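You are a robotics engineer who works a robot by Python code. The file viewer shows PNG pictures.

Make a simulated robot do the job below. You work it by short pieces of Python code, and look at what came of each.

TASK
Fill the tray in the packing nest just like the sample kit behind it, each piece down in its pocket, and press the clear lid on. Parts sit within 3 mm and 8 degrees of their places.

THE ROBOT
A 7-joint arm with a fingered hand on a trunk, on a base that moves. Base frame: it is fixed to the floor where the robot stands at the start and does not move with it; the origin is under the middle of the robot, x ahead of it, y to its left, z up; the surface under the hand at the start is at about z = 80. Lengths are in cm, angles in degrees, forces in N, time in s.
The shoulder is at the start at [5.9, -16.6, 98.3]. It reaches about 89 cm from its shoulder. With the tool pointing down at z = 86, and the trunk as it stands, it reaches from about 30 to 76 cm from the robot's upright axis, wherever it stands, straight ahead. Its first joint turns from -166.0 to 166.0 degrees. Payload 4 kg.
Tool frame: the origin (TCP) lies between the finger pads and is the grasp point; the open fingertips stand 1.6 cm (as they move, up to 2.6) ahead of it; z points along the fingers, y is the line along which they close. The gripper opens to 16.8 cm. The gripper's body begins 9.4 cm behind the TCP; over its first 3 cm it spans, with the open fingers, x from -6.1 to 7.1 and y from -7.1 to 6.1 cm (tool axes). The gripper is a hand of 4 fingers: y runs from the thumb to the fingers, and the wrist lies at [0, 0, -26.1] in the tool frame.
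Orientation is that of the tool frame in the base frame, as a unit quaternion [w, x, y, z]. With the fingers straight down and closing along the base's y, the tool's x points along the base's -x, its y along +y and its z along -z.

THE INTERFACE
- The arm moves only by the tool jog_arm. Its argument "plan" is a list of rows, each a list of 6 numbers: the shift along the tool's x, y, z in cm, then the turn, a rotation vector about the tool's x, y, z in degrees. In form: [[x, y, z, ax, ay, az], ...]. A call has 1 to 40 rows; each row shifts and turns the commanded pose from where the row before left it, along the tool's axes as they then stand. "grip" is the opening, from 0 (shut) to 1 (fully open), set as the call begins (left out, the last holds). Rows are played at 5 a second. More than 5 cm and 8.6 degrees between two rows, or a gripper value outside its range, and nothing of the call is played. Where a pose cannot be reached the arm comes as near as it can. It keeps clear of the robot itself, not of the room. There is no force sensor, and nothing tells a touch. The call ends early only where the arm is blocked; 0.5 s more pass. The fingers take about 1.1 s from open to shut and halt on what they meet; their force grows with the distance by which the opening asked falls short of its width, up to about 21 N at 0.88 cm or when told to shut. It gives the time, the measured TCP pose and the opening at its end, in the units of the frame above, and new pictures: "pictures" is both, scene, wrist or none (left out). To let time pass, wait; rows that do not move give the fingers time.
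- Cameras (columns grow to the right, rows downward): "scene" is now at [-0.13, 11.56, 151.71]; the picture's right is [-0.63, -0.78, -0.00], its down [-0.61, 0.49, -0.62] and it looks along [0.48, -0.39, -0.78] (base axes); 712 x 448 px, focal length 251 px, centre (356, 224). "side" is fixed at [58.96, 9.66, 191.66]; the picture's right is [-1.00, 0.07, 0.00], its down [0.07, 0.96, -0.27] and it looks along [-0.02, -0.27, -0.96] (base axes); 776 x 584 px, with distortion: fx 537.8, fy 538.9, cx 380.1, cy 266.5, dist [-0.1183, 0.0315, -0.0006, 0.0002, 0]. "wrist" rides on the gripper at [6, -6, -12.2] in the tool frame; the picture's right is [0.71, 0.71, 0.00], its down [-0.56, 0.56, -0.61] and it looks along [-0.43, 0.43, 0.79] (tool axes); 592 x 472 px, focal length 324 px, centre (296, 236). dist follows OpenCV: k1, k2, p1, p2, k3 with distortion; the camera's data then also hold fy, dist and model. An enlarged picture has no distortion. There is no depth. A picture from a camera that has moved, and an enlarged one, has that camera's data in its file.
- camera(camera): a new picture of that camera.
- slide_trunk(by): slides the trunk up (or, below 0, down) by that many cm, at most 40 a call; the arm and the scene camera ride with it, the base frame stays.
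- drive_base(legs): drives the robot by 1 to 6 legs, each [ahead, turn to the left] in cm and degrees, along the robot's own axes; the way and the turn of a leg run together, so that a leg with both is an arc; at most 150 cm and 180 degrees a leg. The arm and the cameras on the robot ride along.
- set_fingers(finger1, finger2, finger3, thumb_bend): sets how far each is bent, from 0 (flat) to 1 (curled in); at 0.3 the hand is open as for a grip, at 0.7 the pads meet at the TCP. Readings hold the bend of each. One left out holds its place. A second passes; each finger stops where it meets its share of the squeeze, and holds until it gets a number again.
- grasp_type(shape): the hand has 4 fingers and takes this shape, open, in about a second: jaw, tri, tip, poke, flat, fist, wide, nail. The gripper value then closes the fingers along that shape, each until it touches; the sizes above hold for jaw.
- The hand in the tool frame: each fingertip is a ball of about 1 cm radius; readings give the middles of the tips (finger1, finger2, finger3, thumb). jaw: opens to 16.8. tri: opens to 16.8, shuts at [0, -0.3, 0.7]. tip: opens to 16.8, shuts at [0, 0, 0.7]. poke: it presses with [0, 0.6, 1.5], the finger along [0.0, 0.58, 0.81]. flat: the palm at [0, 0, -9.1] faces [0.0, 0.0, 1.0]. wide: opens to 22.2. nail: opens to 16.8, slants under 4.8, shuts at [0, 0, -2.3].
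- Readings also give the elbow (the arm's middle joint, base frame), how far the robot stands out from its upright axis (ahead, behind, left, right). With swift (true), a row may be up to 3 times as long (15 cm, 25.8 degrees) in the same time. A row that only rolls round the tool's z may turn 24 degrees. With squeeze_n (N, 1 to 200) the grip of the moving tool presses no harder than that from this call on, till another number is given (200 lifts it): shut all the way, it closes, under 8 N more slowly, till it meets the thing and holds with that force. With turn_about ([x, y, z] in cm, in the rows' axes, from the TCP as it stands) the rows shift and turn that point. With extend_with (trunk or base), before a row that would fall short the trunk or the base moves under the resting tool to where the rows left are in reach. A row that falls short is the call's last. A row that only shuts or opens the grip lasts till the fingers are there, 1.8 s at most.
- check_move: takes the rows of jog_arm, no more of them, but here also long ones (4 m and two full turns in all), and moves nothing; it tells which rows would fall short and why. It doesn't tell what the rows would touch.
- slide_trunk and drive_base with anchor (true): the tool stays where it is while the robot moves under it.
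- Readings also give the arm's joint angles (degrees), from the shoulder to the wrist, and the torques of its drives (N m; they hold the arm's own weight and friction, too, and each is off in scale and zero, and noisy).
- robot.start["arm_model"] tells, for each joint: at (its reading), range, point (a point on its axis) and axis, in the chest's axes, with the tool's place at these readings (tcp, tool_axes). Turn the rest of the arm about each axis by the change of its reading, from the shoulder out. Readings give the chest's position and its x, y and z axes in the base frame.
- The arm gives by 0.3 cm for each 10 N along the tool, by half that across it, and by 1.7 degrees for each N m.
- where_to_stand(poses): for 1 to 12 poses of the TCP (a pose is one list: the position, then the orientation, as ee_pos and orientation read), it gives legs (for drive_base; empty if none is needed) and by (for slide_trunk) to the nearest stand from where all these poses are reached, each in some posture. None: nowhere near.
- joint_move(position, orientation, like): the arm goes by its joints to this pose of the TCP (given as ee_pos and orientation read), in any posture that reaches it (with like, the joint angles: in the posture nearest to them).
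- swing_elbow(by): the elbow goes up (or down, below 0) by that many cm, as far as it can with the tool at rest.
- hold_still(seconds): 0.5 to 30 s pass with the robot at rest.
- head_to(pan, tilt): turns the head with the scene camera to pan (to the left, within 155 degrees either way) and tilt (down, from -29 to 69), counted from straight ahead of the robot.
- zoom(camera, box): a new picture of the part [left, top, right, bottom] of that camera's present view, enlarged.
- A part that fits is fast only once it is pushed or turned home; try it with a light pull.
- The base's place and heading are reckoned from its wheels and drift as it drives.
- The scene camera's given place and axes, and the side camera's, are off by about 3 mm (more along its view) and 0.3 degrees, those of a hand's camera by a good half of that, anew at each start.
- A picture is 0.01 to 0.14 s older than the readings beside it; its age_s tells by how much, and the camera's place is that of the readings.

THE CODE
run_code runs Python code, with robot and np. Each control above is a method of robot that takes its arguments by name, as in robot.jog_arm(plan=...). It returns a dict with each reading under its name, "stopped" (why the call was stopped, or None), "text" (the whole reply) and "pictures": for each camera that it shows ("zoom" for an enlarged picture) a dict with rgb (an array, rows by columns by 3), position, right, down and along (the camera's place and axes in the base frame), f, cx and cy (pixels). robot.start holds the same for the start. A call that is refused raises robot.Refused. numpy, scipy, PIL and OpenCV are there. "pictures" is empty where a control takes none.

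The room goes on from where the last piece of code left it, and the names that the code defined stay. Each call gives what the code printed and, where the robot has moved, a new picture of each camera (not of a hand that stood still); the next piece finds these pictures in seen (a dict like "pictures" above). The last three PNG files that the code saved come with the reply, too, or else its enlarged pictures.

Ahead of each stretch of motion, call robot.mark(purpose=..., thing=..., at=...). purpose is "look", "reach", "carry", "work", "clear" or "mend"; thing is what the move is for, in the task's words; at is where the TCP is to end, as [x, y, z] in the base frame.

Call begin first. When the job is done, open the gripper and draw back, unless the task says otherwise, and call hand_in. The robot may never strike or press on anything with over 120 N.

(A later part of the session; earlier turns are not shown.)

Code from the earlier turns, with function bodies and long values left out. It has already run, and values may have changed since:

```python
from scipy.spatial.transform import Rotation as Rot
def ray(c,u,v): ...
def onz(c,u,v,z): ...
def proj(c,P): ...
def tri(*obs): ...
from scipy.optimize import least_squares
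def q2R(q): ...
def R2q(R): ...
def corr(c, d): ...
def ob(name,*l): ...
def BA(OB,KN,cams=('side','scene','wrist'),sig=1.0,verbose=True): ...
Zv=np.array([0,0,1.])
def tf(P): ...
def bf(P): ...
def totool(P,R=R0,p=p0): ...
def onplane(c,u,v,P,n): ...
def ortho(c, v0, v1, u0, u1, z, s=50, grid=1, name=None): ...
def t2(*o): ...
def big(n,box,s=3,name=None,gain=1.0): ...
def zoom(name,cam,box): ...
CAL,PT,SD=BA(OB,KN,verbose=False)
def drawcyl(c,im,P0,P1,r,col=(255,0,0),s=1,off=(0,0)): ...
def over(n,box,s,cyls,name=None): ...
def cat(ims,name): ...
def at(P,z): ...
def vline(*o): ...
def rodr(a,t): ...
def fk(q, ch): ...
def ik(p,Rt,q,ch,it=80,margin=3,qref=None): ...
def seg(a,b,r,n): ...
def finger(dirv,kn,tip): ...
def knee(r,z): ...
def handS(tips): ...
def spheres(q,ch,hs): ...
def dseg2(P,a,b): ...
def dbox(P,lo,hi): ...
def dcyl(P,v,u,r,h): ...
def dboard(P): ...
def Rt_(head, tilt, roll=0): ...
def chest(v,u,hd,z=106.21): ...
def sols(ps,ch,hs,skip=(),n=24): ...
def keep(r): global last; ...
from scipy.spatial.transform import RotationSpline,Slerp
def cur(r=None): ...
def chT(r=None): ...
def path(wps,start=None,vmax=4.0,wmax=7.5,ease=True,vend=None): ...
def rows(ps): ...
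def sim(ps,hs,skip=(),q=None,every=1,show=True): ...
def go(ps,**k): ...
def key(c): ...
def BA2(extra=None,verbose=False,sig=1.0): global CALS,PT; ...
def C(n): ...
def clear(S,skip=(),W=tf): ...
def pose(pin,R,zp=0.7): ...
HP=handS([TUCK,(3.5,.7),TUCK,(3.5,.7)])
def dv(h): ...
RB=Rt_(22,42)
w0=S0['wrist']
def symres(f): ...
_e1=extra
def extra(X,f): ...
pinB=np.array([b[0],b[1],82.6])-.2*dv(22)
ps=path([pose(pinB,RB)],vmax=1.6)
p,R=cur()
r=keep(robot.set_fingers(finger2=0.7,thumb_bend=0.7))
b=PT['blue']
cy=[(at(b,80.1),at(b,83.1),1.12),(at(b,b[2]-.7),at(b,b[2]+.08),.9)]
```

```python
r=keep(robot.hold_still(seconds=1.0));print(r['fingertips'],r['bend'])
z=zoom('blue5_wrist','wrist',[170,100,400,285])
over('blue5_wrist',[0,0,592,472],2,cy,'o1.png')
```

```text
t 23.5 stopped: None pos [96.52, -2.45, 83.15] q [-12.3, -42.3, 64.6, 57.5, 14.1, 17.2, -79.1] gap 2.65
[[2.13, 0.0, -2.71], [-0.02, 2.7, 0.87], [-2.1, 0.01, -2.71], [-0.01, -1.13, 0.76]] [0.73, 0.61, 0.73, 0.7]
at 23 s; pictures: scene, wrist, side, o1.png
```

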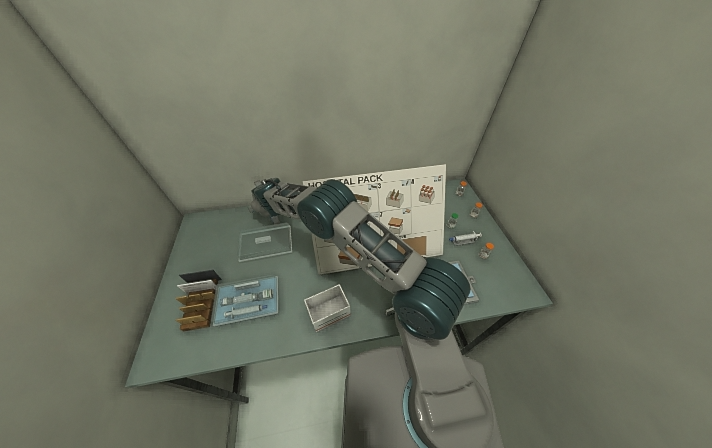

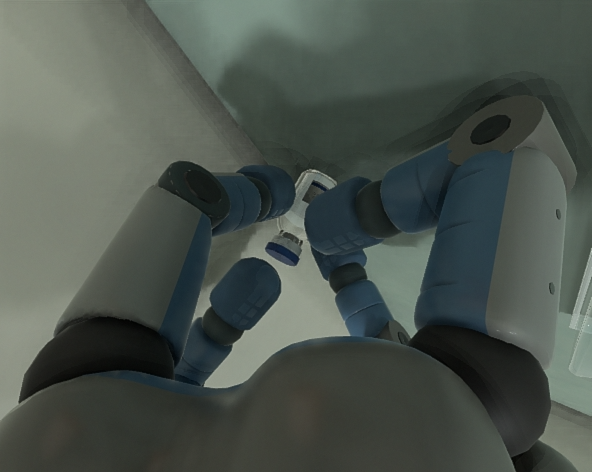

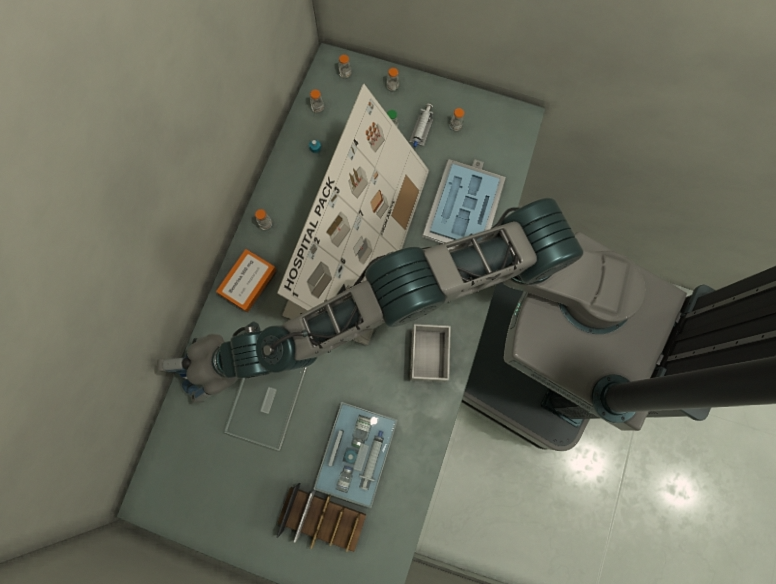

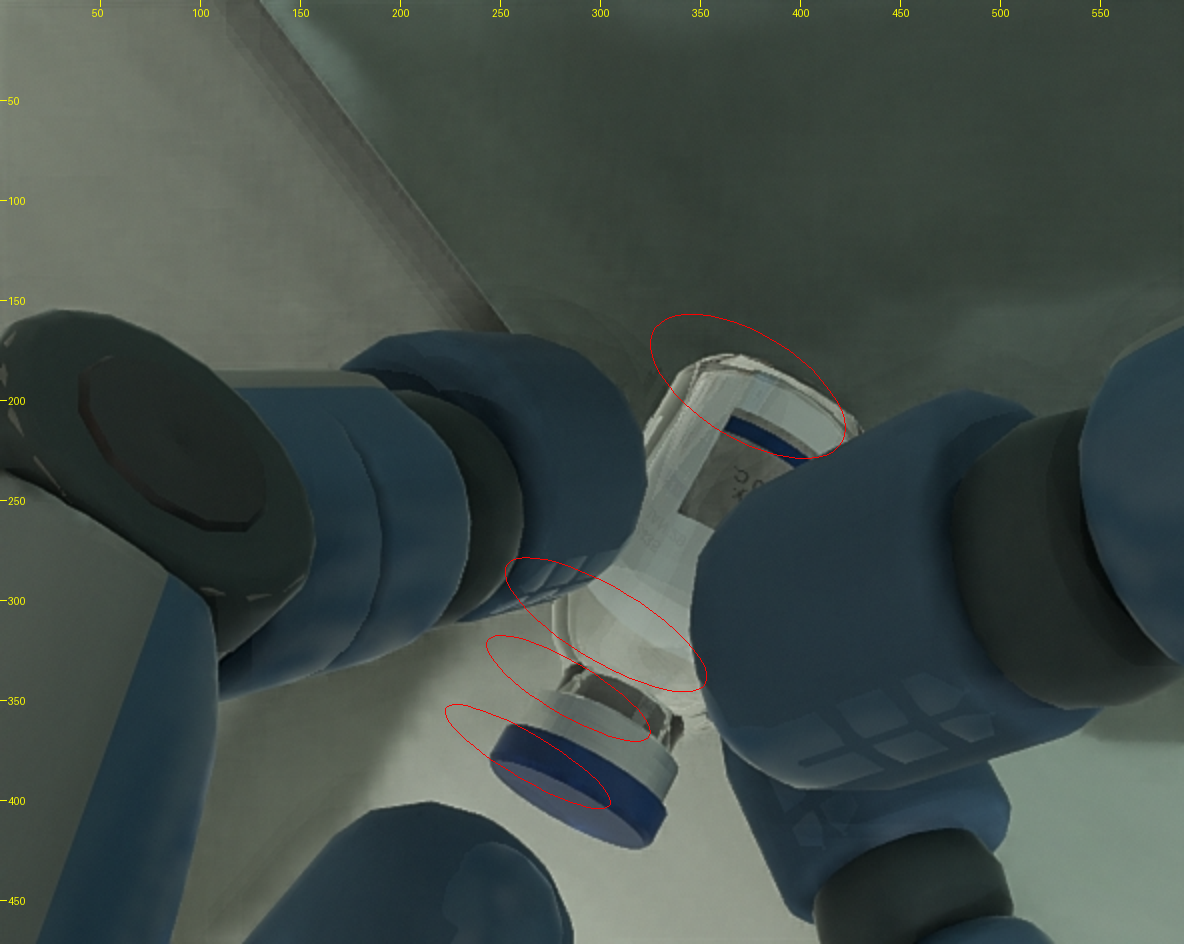

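```python
r=keep(robot.set_fingers(finger2=0.76,thumb_bend=0.76));print(r['fingertips'],r['bend'])
z=zoom('blue6_wrist','wrist',[170,100,400,285])
over('blue6_wrist',[0,0,592,472],2,cy,'o1.png')
```

```text
t 24.4 stopped: None pos [96.51, -2.45, 83.17] q [-12.3, -42.3, 64.6, 57.6, 14.1, 17.2, -79.1] gap 2.48
[[2.13, 0.0, -2.71], [-0.04, 2.92, 0.99], [-2.1, 0.01, -2.71], [-0.07, -0.72, 0.54]] [0.73, 0.6, 0.73, 0.71]
at 24 s; pictures: scene, wrist, side, o1.png
```

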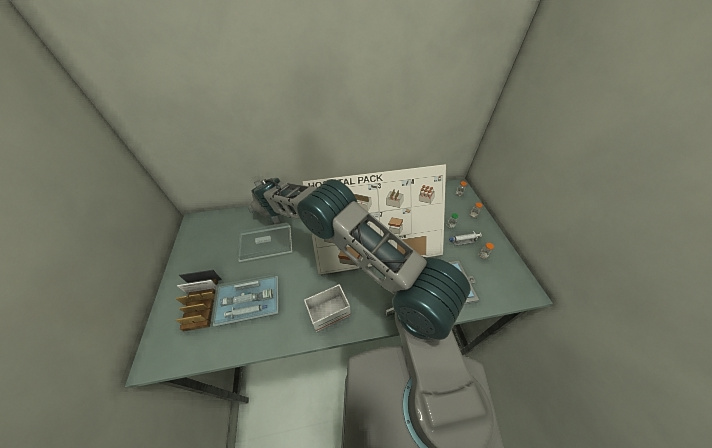

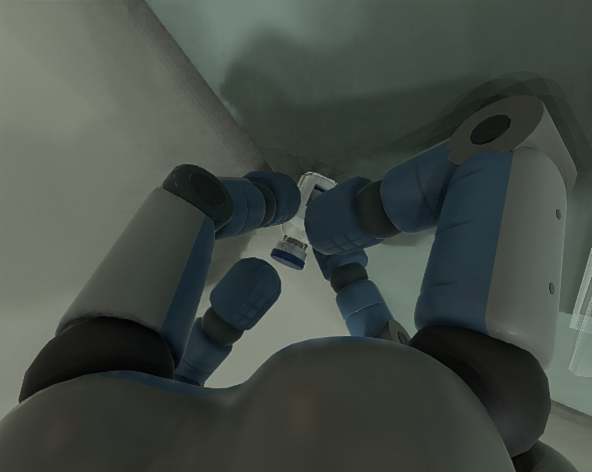

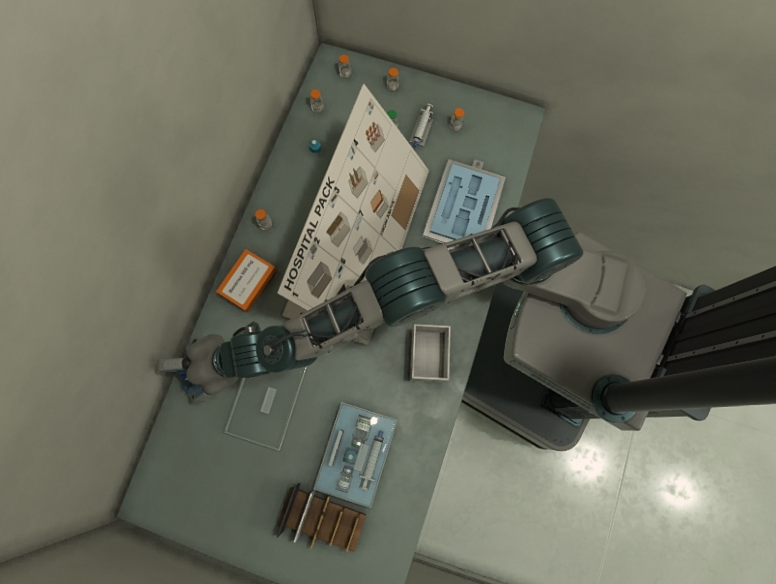

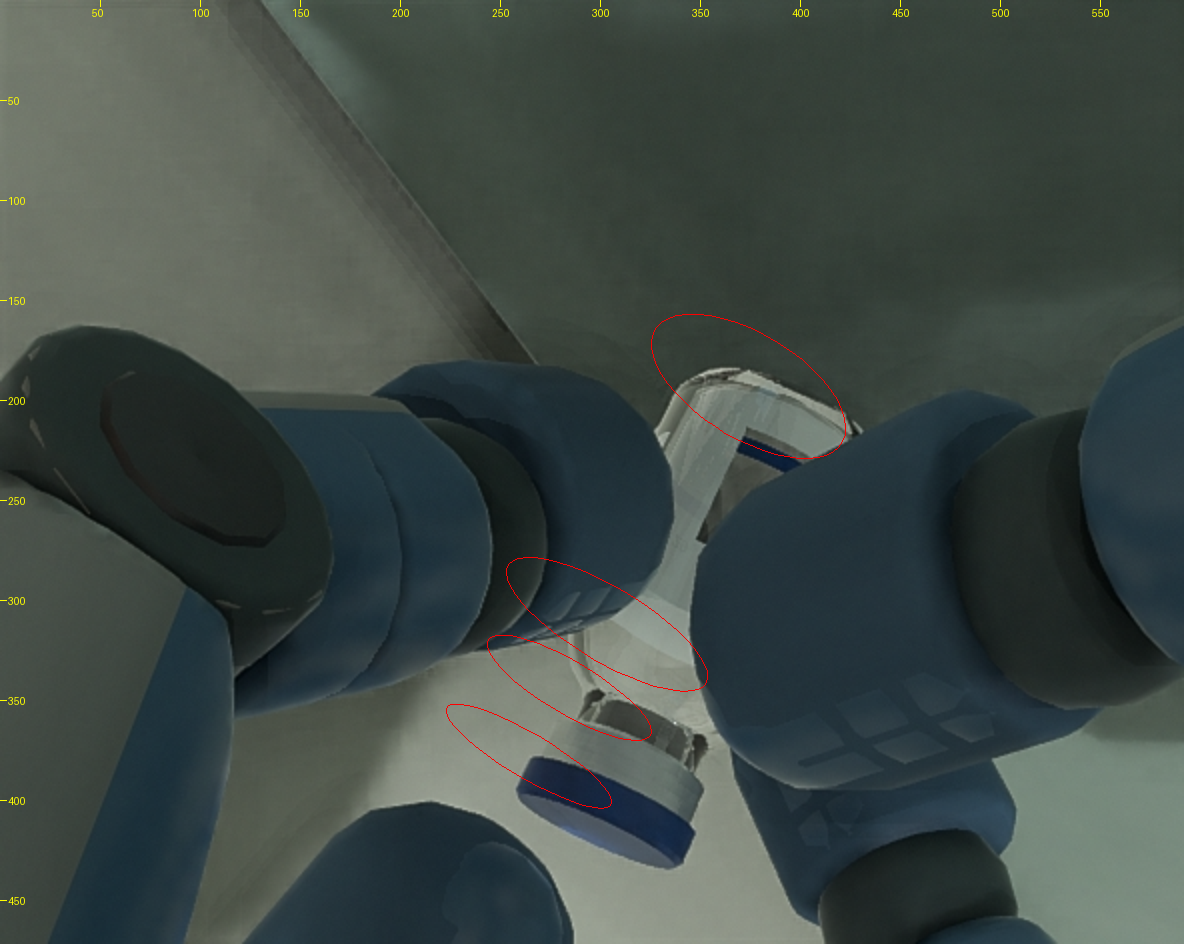

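```python
robot.mark(purpose='carry',thing='blue vial',at=list(bf([46.7,-22.1,83.4]).round(1)))
p,R=cur()
ps=path([(p+[0,0,3.0],R),(p+[-2.5,-.3,7],R)],vmax=2.0);sim(ps,HP,skip=('blue',))
r=go(ps); print(r['fingertips'],r['bend'])
z=zoom('blue7_wrist','wrist',[225,150,385,280])
big('blue7_wrist',[0,0,592,472],2,'o1.png',1.5)
```

```text
0 [89.83 35.38 83.17] True [-12. -42.  65.  58.  14.  17. -79.] (2.47, 'board') [(0.33, 'lid'), (0.51, 'table')]
1 [89.83 35.38 83.97] True [-12. -42.  64.  58.  14.  18. -79.] (2.65, 'board') [(0.47, 'lid'), (1.31, 'table')]
2 [89.83 35.38 85.73] True [-12. -43.  61.  58.  14.  20. -80.] (3.11, 'board') [(0.94, 'lid'), (1.69, 'wallF')]
3 [89.54 35.34 87.46] True [-11. -44.  59.  59.  15.  21. -80.] (3.75, 'board') [(1.98, 'wallF'), (2.01, 'lid')]
4 [88.57 35.23 88.93] True [-10. -46.  56.  62.  16.  22. -80.] (3.92, 'board') [(2.94, 'wallF'), (3.11, 'lid')]
5 [87.72 35.12 89.81] True [ -9. -48.  54.  64.  16.  22. -79.] (4.07, 'board') [(3.81, 'wallF'), (3.95, 'lid')]
6 [87.33 35.08 90.17] True [ -9. -49.  53.  65.  16.  22. -79.] (4.2, 'board') [(4.19, 'wallF'), (4.31, 'lid')]
t 26.1 stopped: None pos [93.97, -1.59, 90.33] q [-7.9, -50.0, 53.3, 63.8, 17.0, 22.4, -78.9] gap 2.49
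at [87.15 35.18 90.33] err [-0.17  0.1   0.16] [-0.  0. -0.]
[[2.13, 0.0, -2.71], [-0.04, 2.92, 0.99], [-2.1, 0.01, -2.71], [-0.07, -0.72, 0.54]] [0.73, 0.6, 0.73, 0.71]
at 26 s; pictures: scene, wrist, side, o1.png
```

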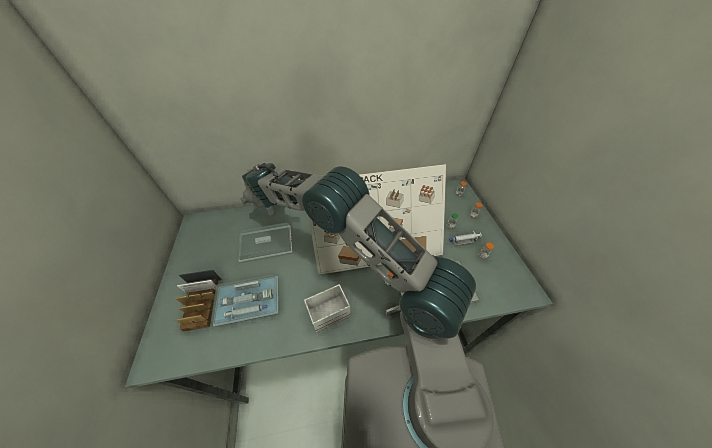

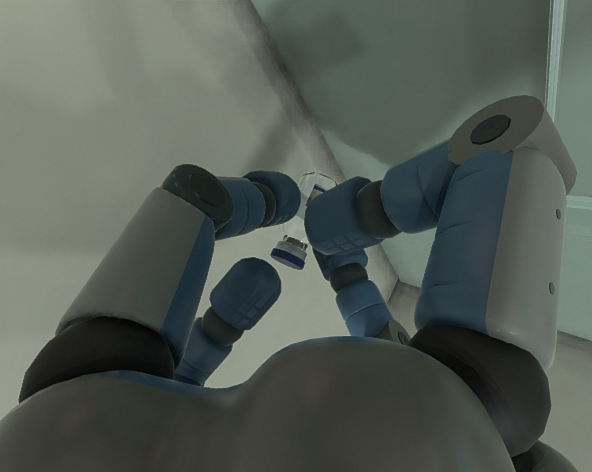

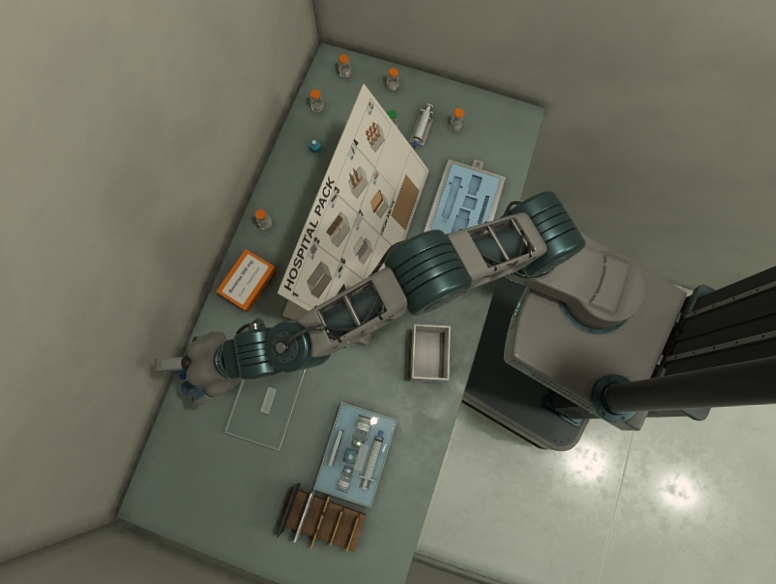

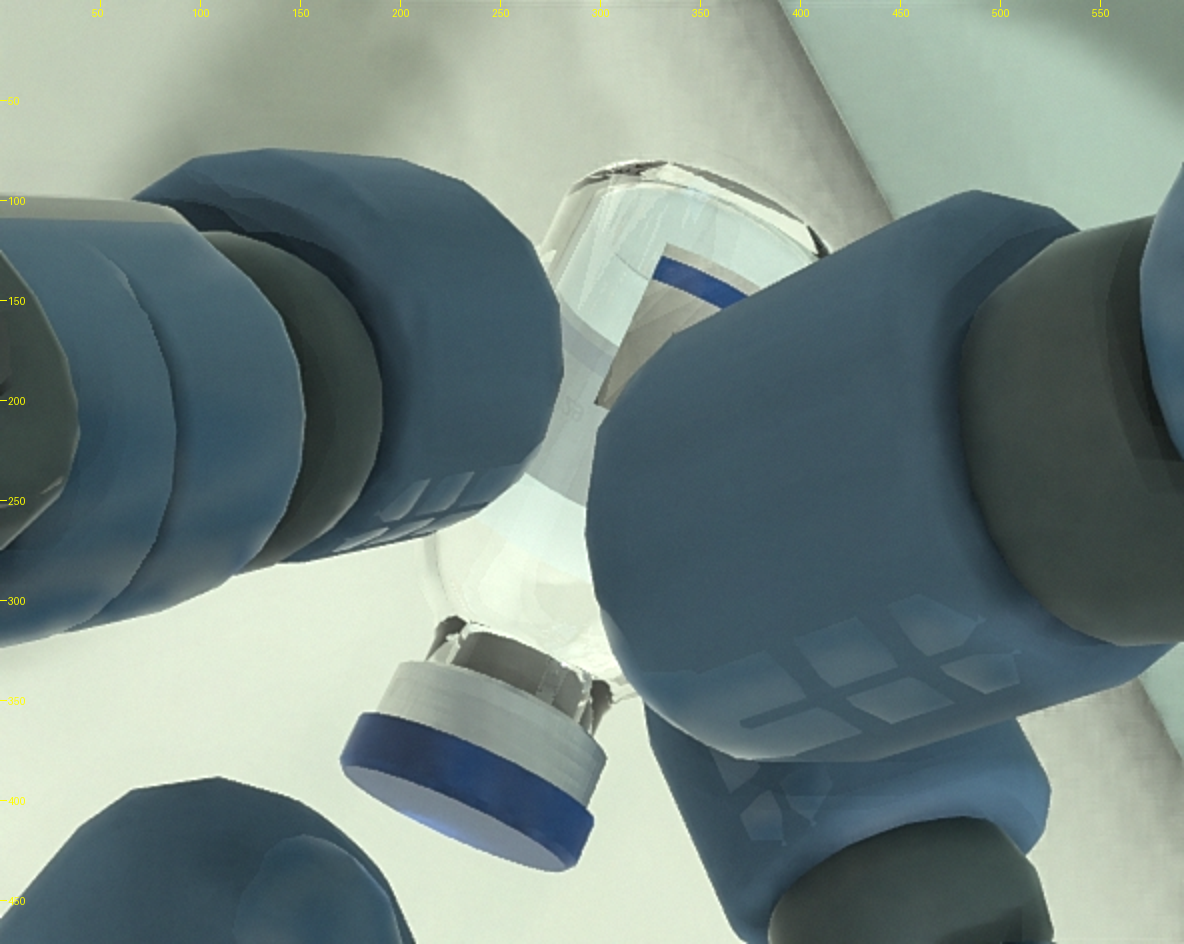

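```python
big('blue4_wrist',[190,130,420,410],4,'o1.png',2.0)
big('blue7_wrist',[160,60,430,450],3,'o2.png',1.8)
big('blue2_wrist',[180,110,440,410],4,'o3.png',2.0)
```

```text
at 26 s; pictures: o1.png, o2.png, o3.png
```

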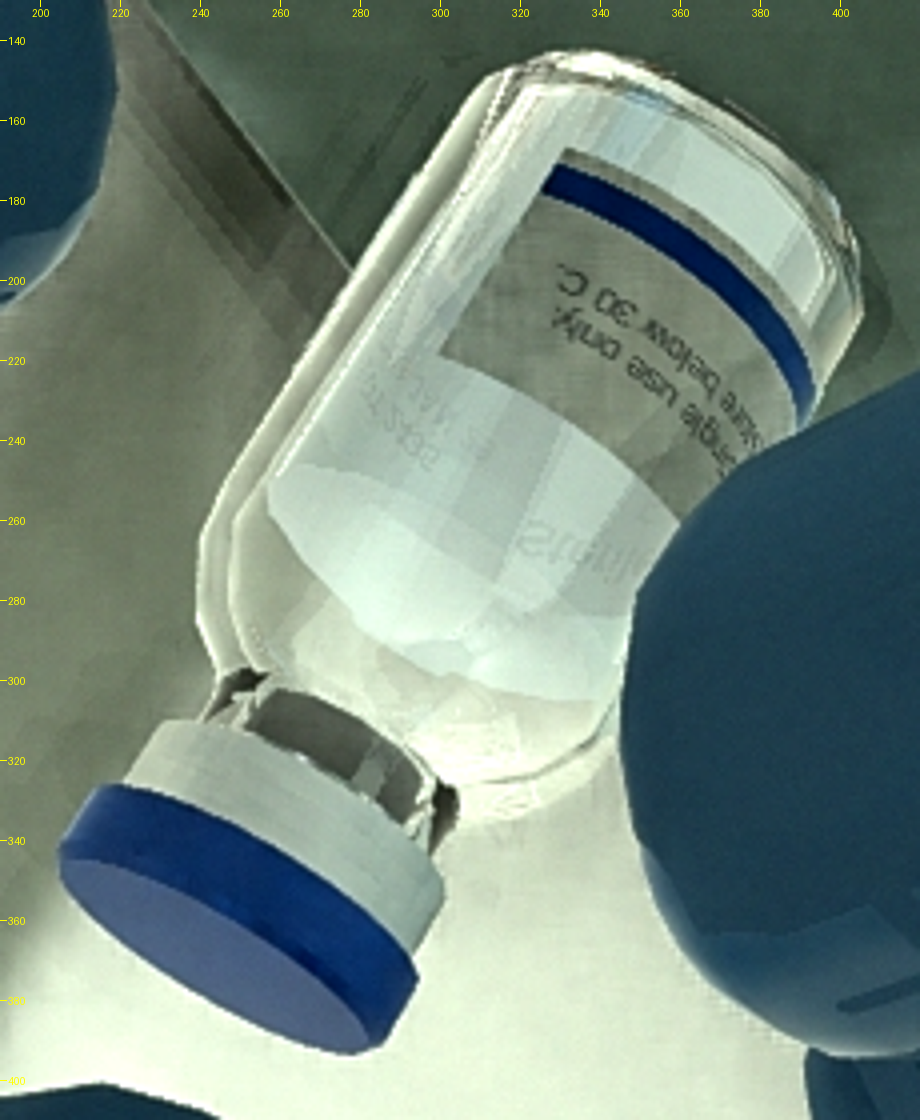

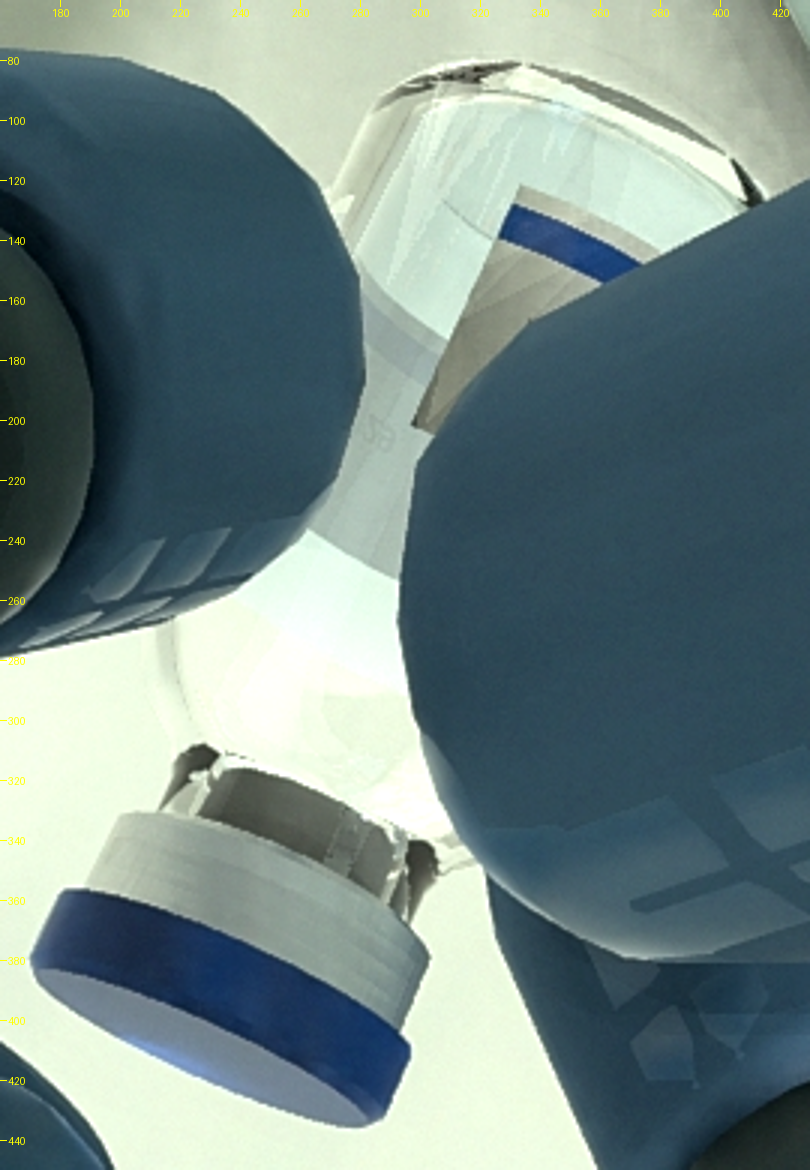

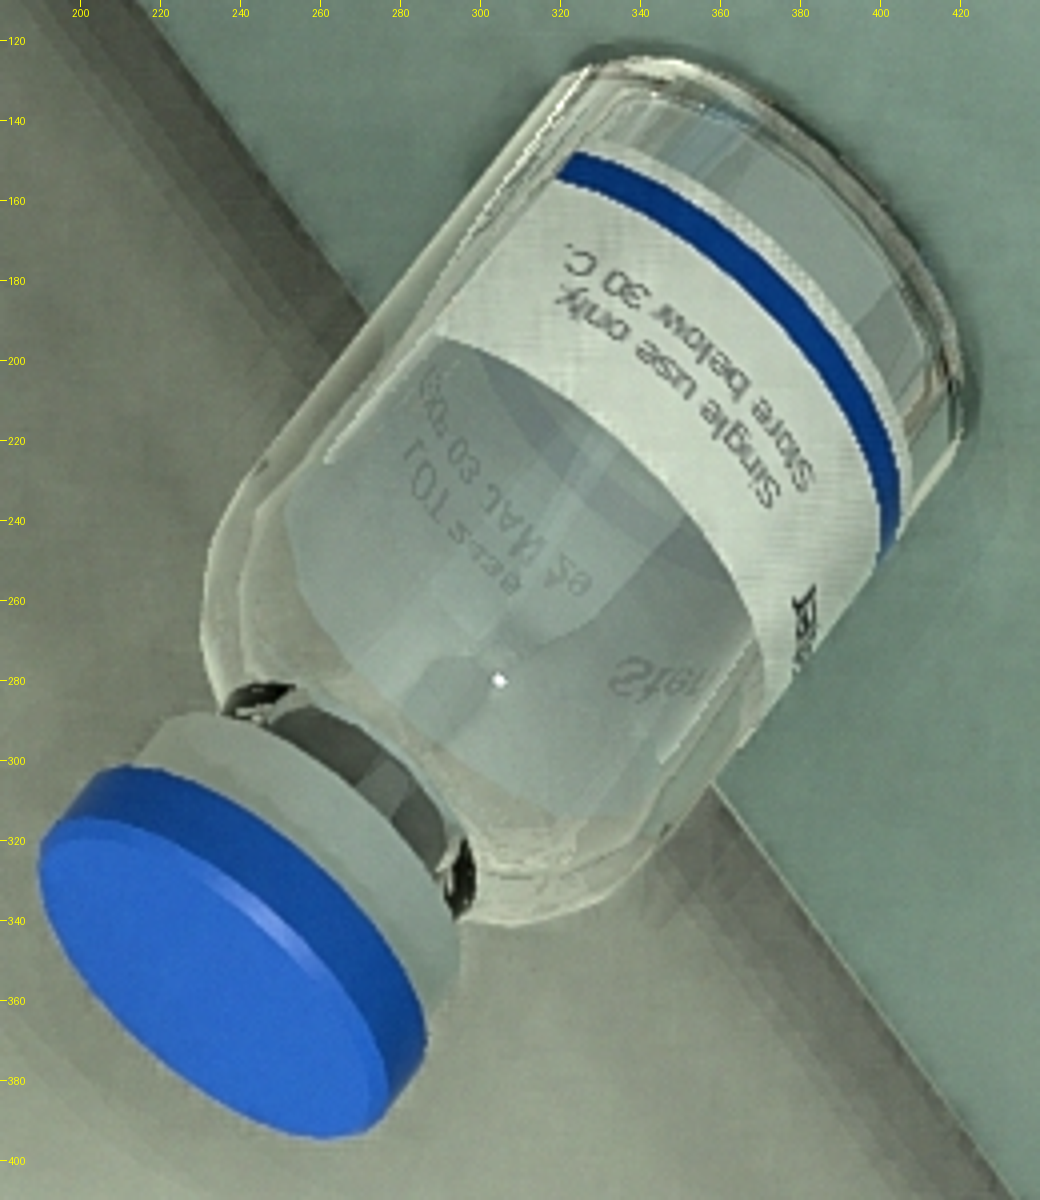

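```python
def cv(box,s,d): return {k:np.array(v,float)/s+np.array(box[:2]) for k,v in d.items()}
TT=np.linspace(0,2*np.pi,241)
def perp(a):
    e1=np.cross(a,[0.3,0.5,0.8]);e1/=np.linalg.norm(e1);return e1,np.cross(a,e1)
def dpoly(Q,pts):
    A=Q[:-1];B=Q[1:]-Q[:-1];o=[]
    for p in pts:
        t=np.clip(((p-A)*B).sum(1)/((B*B).sum(1)+1e-12),0,1);D=p-A-t[:,None]*B;i=np.argmin((D*D).sum(1))
        o.append(np.sign(B[i,0]*D[i,1]-B[i,1]*D[i,0])*np.linalg.norm(D[i]))
    return np.array(o)
def circ_res(c,P,a,r,pts):
    e1,e2=perp(a);return dpoly(proj(c,P+r*(np.outer(np.cos(TT),e1)+np.outer(np.sin(TT),e2))),pts)
def sil_res(c,P,a,r,pts):
    o=[]
    for u,v in pts:
        p,d=ray(c,u,v);n=np.cross(d,a);n/=np.linalg.norm(n);o.append((abs((p-P)@n)-r)*c['f']/((P-p)@c['along']))
    return np.array(o)
def rev_res(c,P,a,dims,E):
    return np.concatenate([sil_res(c,P,a,dims[k][1],v) if k.startswith('sil') else circ_res(c,P+a*dims[k][0],a,dims[k][1],v) for k,v in E.items()])
E4=cv([190,130],4,dict(top=[(75,895),(130,950),(200,995),(280,1038),(345,1054),(100,862),(160,885),(240,925),(320,985),(368,1035)],capl=[(110,785),(170,800),(250,835),(330,890),(400,950),(418,980)],cr=[(170,720),(230,728),(300,757),(370,800),(430,860),(443,890)],base=[(530,58),(590,50),(650,68),(720,100),(800,160),(845,220)],st=[(545,193),(600,212),(680,258),(750,322),(795,395)],lab=[(440,355),(520,385),(600,440),(675,515)],sil=[(470,95),(400,198),(300,355),(225,485),(855,330),(812,405)]))
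E2=cv([180,110],4,dict(top=[(40,880),(70,965),(140,1045),(230,1108),(320,1138),(110,820),(190,850),(270,905),(345,985),(385,1070)],capl=[(130,765),(200,785),(290,845),(370,930),(420,1010)],cr=[(195,712),(260,728),(330,765),(400,830),(450,900)],base=[(600,62),(660,57),(730,80),(820,145),(900,230),(955,330)],st=[(560,180),(630,203),(720,265),(810,365),(865,455),(880,520)],lab=[(440,335),(520,365),(600,422),(690,515),(750,615)],sil=[(540,98),(440,228),(300,405),(945,465),(850,610),(740,750)]))
E7=cv([160,60],3,dict(top=[(45,990),(120,1035),(200,1075),(280,1108),(350,1127),(70,970),(150,990),(230,1025),(310,1072),(360,1112)],capl=[(75,889),(140,902),(220,932),(300,972),(380,1020),(408,1050)],cr=[(135,812),(200,820),(280,845),(350,880),(410,930),(428,957)],base=[(420,72),(470,62),(530,66),(620,98),(700,135),(745,172)],st=[(500,238),(550,255),(600,280)],lab=[(414,425)],sil=[(365,125),(335,180)]))
def dimsB(x): return dict(top=(x[0],x[1]),capl=(x[2],x[3]),cr=(x[4],x[5]),base=(0.03,x[6]),st=(x[7],x[9]+.01),lab=(x[8],x[9]+.01),sil=(0,x[9]))
c2,c4,c7=C('blue2_wrist'),C('blue4_wrist'),C('blue7_wrist');b=PT['blue']
def f(x):
    d=dimsB(x);P4=x[10:13];P2=x[13:16]
    return np.r_[rev_res(c4,P4,Zv,d,E4),rev_res(c2,P2,Zv,d,E2),(P4-P2)/.12,(P4[:2]-b[:2])/.1]
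s=least_squares(f,np.r_[4.55,.88,4.25,.9,3.8,.86,1.02,.6,1.6,1.1,at(b,80.05),at(b,80.05)],loss='soft_l1');xb=s.x;print(xb[:10],tf(xb[10:13]),tf(xb[13:16]),np.std(s.fun))
DB=dimsB(xb)
def toolcam(c,r):
    # camera expressed in the tool frame (mount correction only)
    R=q2R(r['orientation']);p=np.array(r['ee_pos']);o=dict(c);o['position']=R.T@(c['position']-p)
    for k in('right','down','along'):o[k]=R.T@c[k]
    return o
ct=toolcam(c7,last);print(ct['position'])
def axis(x): 
    a=np.array([-np.sin(np.radians(x[3]))*np.cos(np.radians(x[4])),np.sin(np.radians(x[4])),-np.cos(np.radians(x[3]))*np.cos(np.radians(x[4]))]);return a
tp=np.array(last['fingertips'])[[1,3]]
def dax(T,P,a): D=T-P;return np.linalg.norm(D-np.outer(D@a,a),axis=1)
for w in (1e-3,1/.05):
    def f(x):
        a=axis(x);d=dax(tp,x[:3],a);return np.r_[rev_res(ct,x[:3],a,DB,E7),(d[0]-d[1])/2*w]
    s=least_squares(f,[1.7,.9,2.6,42,5],loss='soft_l1');x=s.x;a=axis(x)
    print(x,np.std(s.fun),np.sqrt(np.diag(np.linalg.inv(s.jac.T@s.jac))),dax(tp,x[:3],a),(tp-x[:3])@a)
```

```text
[4.54 0.88 4.21 0.88 3.74 0.76 1.06 0.87 1.84 1.13] [90.27 35.8  80.18] [90.33 35.85 80.11] 0.8517881473238674
[  6.33  -6.02 -12.44]
[ 1.54  0.73  2.55 43.28  5.95] 1.0300983681340423 [0.02 0.01 0.02 0.29 0.22] [1.95 1.72] [2.43 2.4 ]
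[ 1.53  0.73  2.55 43.29  5.97] 1.1009221096303348 [0.02 0.01 0.02 0.29 0.22] [1.95 1.72] [2.43 2.4 ]
at 26 s; pictures: none, as the robot has not moved
```

```python
VB=(x[:3]+np.array([-.04,.05,.07]),axis(x))
# pocket model: from the earlier top view, shifted into the refined frame
print([ (n,tf(PT[n])) for n in ('A','B','C','D2','pb1','pb2','pa1','pa3')])
def frame(a,p):
    p=p-(p@a)*a;p/=np.linalg.norm(p);return np.c_[a,p,np.cross(a,p)]
def placeR(a_t,pl_t,a_w,pl_w): return frame(np.array(a_w,float),np.array(pl_w,float))@frame(a_t,pl_t).T
def vialS(P,a,L,r): return np.array(seg(P+a*r*.8,P+a*(L-r*.8),r,4))
def handNow(r=None):
    t=np.array((r or last)['fingertips']);return handS([(t[0,0],t[0,2]),(t[1,1],t[1,2]),(-t[2,0],t[2,2]),(-t[3,1],t[3,2])])
HB=np.vstack([handNow(),vialS(*VB,4.55,1.13)])
rho=13;RP=placeR(VB[1],tp[0]-tp[1],[0,np.cos(np.radians(rho)),np.sin(np.radians(rho))],[-1,0,0])
pin_t=VB[0]+2.41*VB[1]
pinP=np.array([46.64,-25.05+2.3,82.85]);PP=(pinP-RP@pin_t,RP)
print(RP,PP[0],clear(np.c_[handNow()[:,:3]@RP.T+PP[0],handNow()[:,3]],W=lambda x:x)[:3])
print((np.array([[-7.55,0,-4.85],tp[0],tp[1]])@RP.T+PP[0]))
o=sols(PP,chT(),HB,n=40)
for s_ in sorted(o,key=lambda s:s[2][0])[::2]:print('    ',s_[0],s_[2].round())
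```

```text
[('A', array([ 52.79, -26.07,  81.8 ])), ('B', array([ 41.7 , -26.07,  81.79])), ('C', array([41.68, -9.11, 81.8 ])), ('D2', array([52.84, -9.1 , 81.8 ])), ('pb1', array([ 47.83, -25.06,  81.8 ])), ('pb2', array([ 45.46, -25.02,  81.8 ])), ('pa1', array([ 47.82, -19.6 ,  81.8 ])), ('pa3', array([ 45.08, -16.87,  81.81]))]
[[-0.01 -0.99 -0.13]
 [-0.83  0.08 -0.55]
 [ 0.56  0.1  -0.82]] [ 47.78 -22.47  83.55] [(0.31, 'tray'), (1.93, 'table'), (5.99, 'board')]
[[ 48.51 -13.53  83.33]
 [ 44.75 -22.74  83.01]
 [ 48.42 -22.78  83.  ]]
     (10.22, 'or0') [-69.  85.  27. 128.  34.  12. 143.]
     (10.23, 'or0') [-65.  81.  26. 131.  34.  11. 144.]
     (10.22, 'or0') [-63.  79.  25. 132.  34.  11. 145.]
     (10.24, 'or0') [-59.  74.  23. 136.  34.  10. 146.]
     (10.22, 'or0') [-58.  73.  23. 136.  34.   9. 147.]
     (10.23, 'or0') [-51.  65.  21. 141.  34.   8. 149.]
     (10.23, 'or0') [  36.  -78.   19.  144.   32.   38. -162.]
     (10.23, 'or0') [  36.  -78.   19.  144.   32.   38. -163.]
     (10.23, 'or0') [  40.  -82.   20.  141.   32.   39. -163.]
     (10.23, 'or0') [  44.  -87.   22.  138.   33.   41. -163.]
     (10.23, 'or0') [  46.  -89.   23.  137.   33.   41. -164.]
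     (10.23, 'or0') [  55.  -98.   26.  131.   34.   44. -166.]
     (10.23, 'or0') [  60. -103.   28.  127.   36.   45. -168.]
     (10.22, 'or0') [  63. -106.   29.  124.   36.   46. -169.]
at 26 s; pictures: none, as the robot has not moved
```

```python
def sl(Ra,Rb,t): return Slerp([0,1],Rot.from_matrix([Ra,Rb]))(t).as_matrix()
p,R=cur()
W=[((72,34,94),sl(R,RP,.03)),((58,27,97),sl(R,RP,.2)),((50,8,97),sl(R,RP,.55)),((48,-14,92.5),sl(R,RP,.9)),(PP[0]+[0,.3,2.6],RP)]
ps=path(W,vmax=4.0,wmax=7);q=sim(ps,HB,skip=('blue',),every=2)
print(robot.check_move(plan=rows(ps))['text'])
```

```text
0 [87.15 35.18 90.33] True [ -8. -50.  53.  64.  17.  22. -79.] (4.37, 'board') [(4.37, 'wallF'), (4.47, 'lid')]
2 [81.76 35.01 91.68] True [ -3. -60.  45.  75.  20.  21. -75.] (6.65, 'board') [(4.81, 'lidh'), (5.67, 'lid')]
4 [74.33 34.31 93.46] True [  1. -73.  35.  88.  25.  20. -71.] (9.4, 'board') [(4.89, 'board'), (5.86, 'lidh')]
6 [67.08 32.67 95.21] True [  3. -82.  26.  98.  27.  26. -70.] (12.79, 'board') [(7.95, 'board'), (8.34, 'lidh')]
8 [60.47 29.13 96.73] True [  6. -90.  16. 106.  27.  33. -72.] (16.41, 'board') [(8.21, 'board'), (8.23, 'sample')]
10 [55.58 23.71 97.  ] True [  9. -94.   7. 113.  24.  43. -78.] (17.85, 'leaf') [(8.29, 'carton'), (9.17, 'board')]
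12 [52.32 16.77 97.  ] True [ 14. -95.   0. 119.  19.  52. -87.] (18.32, 'leaf') [(6.83, 'carton'), (10.83, 'board')]
14 [50.24  9.4  97.  ] True [ 20. -94.  -5. 123.  17.  61. -99.] (18.97, 'leaf') [(6.92, 'carton'), (12.62, 'board')]
16 [49.19  1.82 96.55] True [  25.  -92.   -7.  127.   20.   67. -117.] (19.29, 'tray') [(8.55, 'or0'), (10.13, 'carton')]
18 [48.48 -5.67 95.09] True [  29.  -90.   -6.  132.   27.   68. -136.] (18.22, 'board') [(7.45, 'or0'), (10.33, 'leaf')]
20 [ 48.04 -12.99  92.87] True [  32.  -87.   -2.  137.   34.   63. -154.] (16.26, 'board') [(6.9, 'or0'), (8.75, 'tray')]
22 [ 47.81 -19.44  88.84] True [  36.  -83.    7.  142.   35.   52. -163.] (13.67, 'board') [(4.94, 'tray'), (5.87, 'or0')]
24 [ 47.78 -22.17  86.15] True [  37.  -81.   14.  143.   34.   44. -166.] (12.05, 'board') [(2.36, 'tray'), (3.98, 'table')]
every row is in reach
fingertips at the last pose, as now bent (base frame): [[35.6, -39.6, 89.7], [32.5, -38.4, 85.8], [37.0, -36.4, 87.3], [35.9, -39.9, 85.7]]
at 26 s; pictures: scene, wrist, side
```

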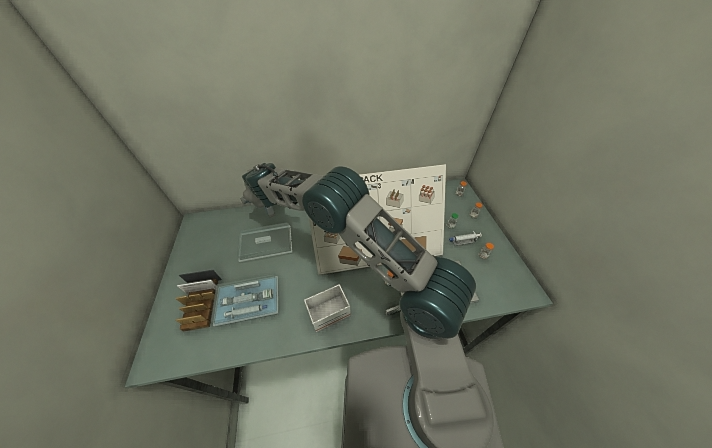

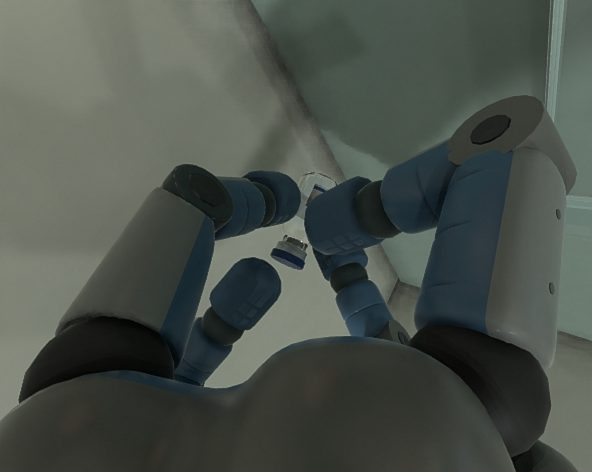

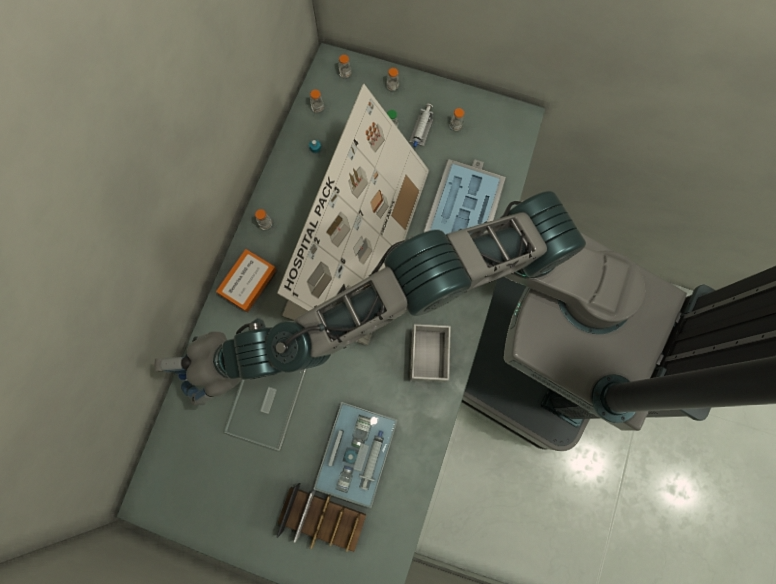

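```python
def go(ps,settle=0,**k):
    global CMD
    rw=rows(ps)+[[0.]*6]*settle
    for i in range(0,len(rw),40):
        r=keep(robot.jog_arm(plan=rw[i:i+40],**k))
        if r['stopped']: print(r['text']);break
    CMD=ps[-1]
    p,R=cur();print('at',p,'err',p-ps[-1][0],Rot.from_matrix(R@ps[-1][1].T).as_rotvec(degrees=True),'chest z',r['chest position'][2])
    return r
r=go(ps,settle=2);print(r['fingertips'])
z=zoom('blue8_wrist','wrist',[225,150,385,280])
z=zoom('pk8_wrist','wrist',[220,20,470,220])
print(tf(z['position']),tf(C(z)['position']))
big('pk8_wrist',[0,0,592,472],2,'o1.png',1.3);big('blue8_wrist',[160,60,430,450],3,'o2.png',1.3)
```

```text
t 31.3 stopped: None pos [35.45, -39.42, 86.33] q [39.6, -83.4, 13.5, 140.5, 35.8, 45.9, -167.5] gap 2.48
at [ 48.01 -22.48  86.33] err [ 0.24 -0.3   0.18] [-0.12  0.06 -0.09] chest z 105.94
[[2.13, 0.0, -2.71], [-0.01, 2.78, 1.01], [-2.1, 0.01, -2.71], [-0.07, -0.72, 0.54]]
[ 55.32 -21.11  98.93] [ 55.5  -21.15  99.36]
at 31 s; pictures: scene, wrist, side, o1.png, o2.png
```

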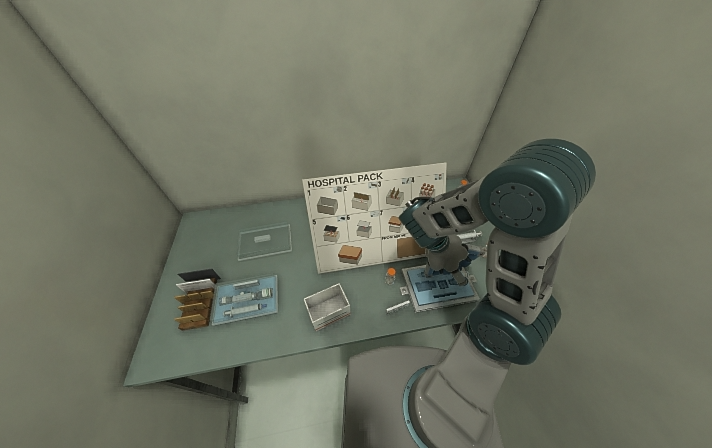

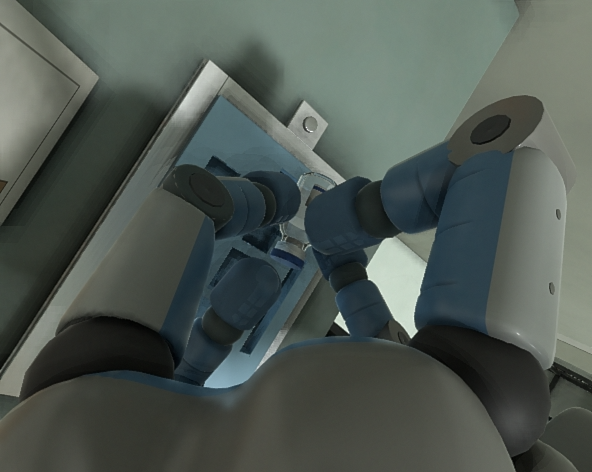

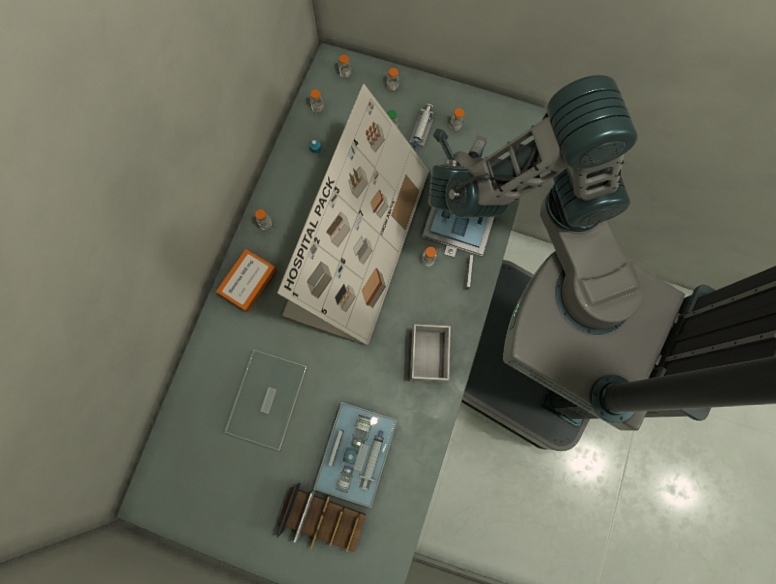

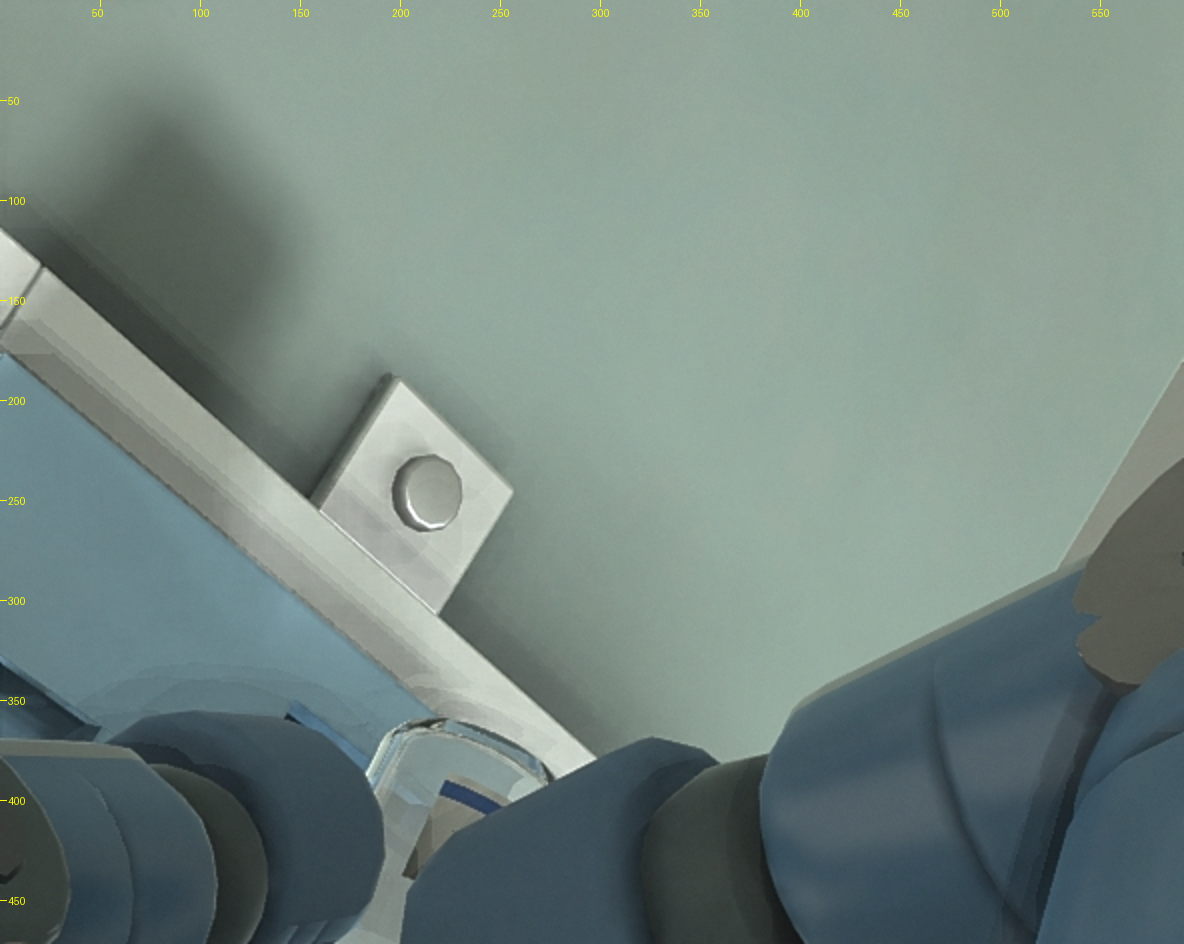

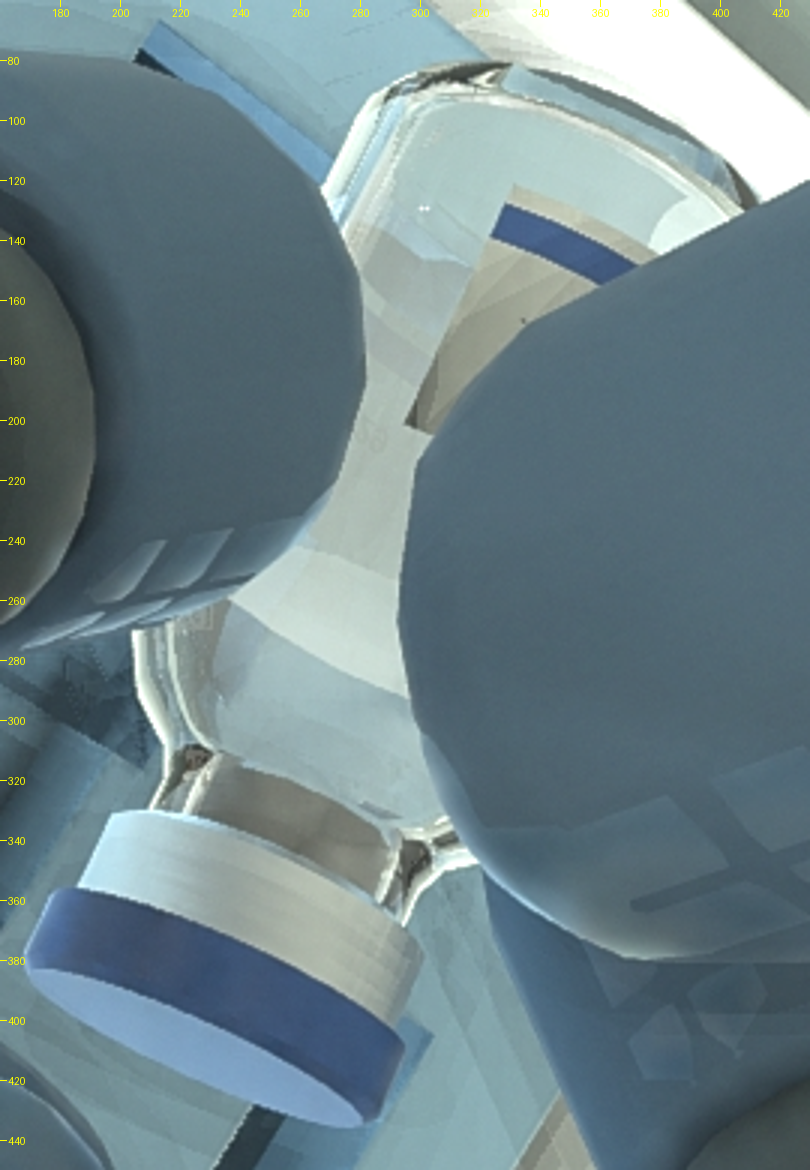

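```python
z=zoom('pk8b_wrist','wrist',[160,45,340,190])
z=zoom('pk8c_wrist','wrist',[200,215,340,365])
z=zoom('pk8_scene','scene',[400,235,520,311])
big('pk8b_wrist',[0,0,592,472],2,'o1.png',1.3);big('pk8c_wrist',[0,0,592,472],2,'o2.png',1.6);big('pk8_scene',[100,30,560,400],3,'o3.png',1.3)
```

```text
at 31 s; pictures: o1.png, o2.png, o3.png
```

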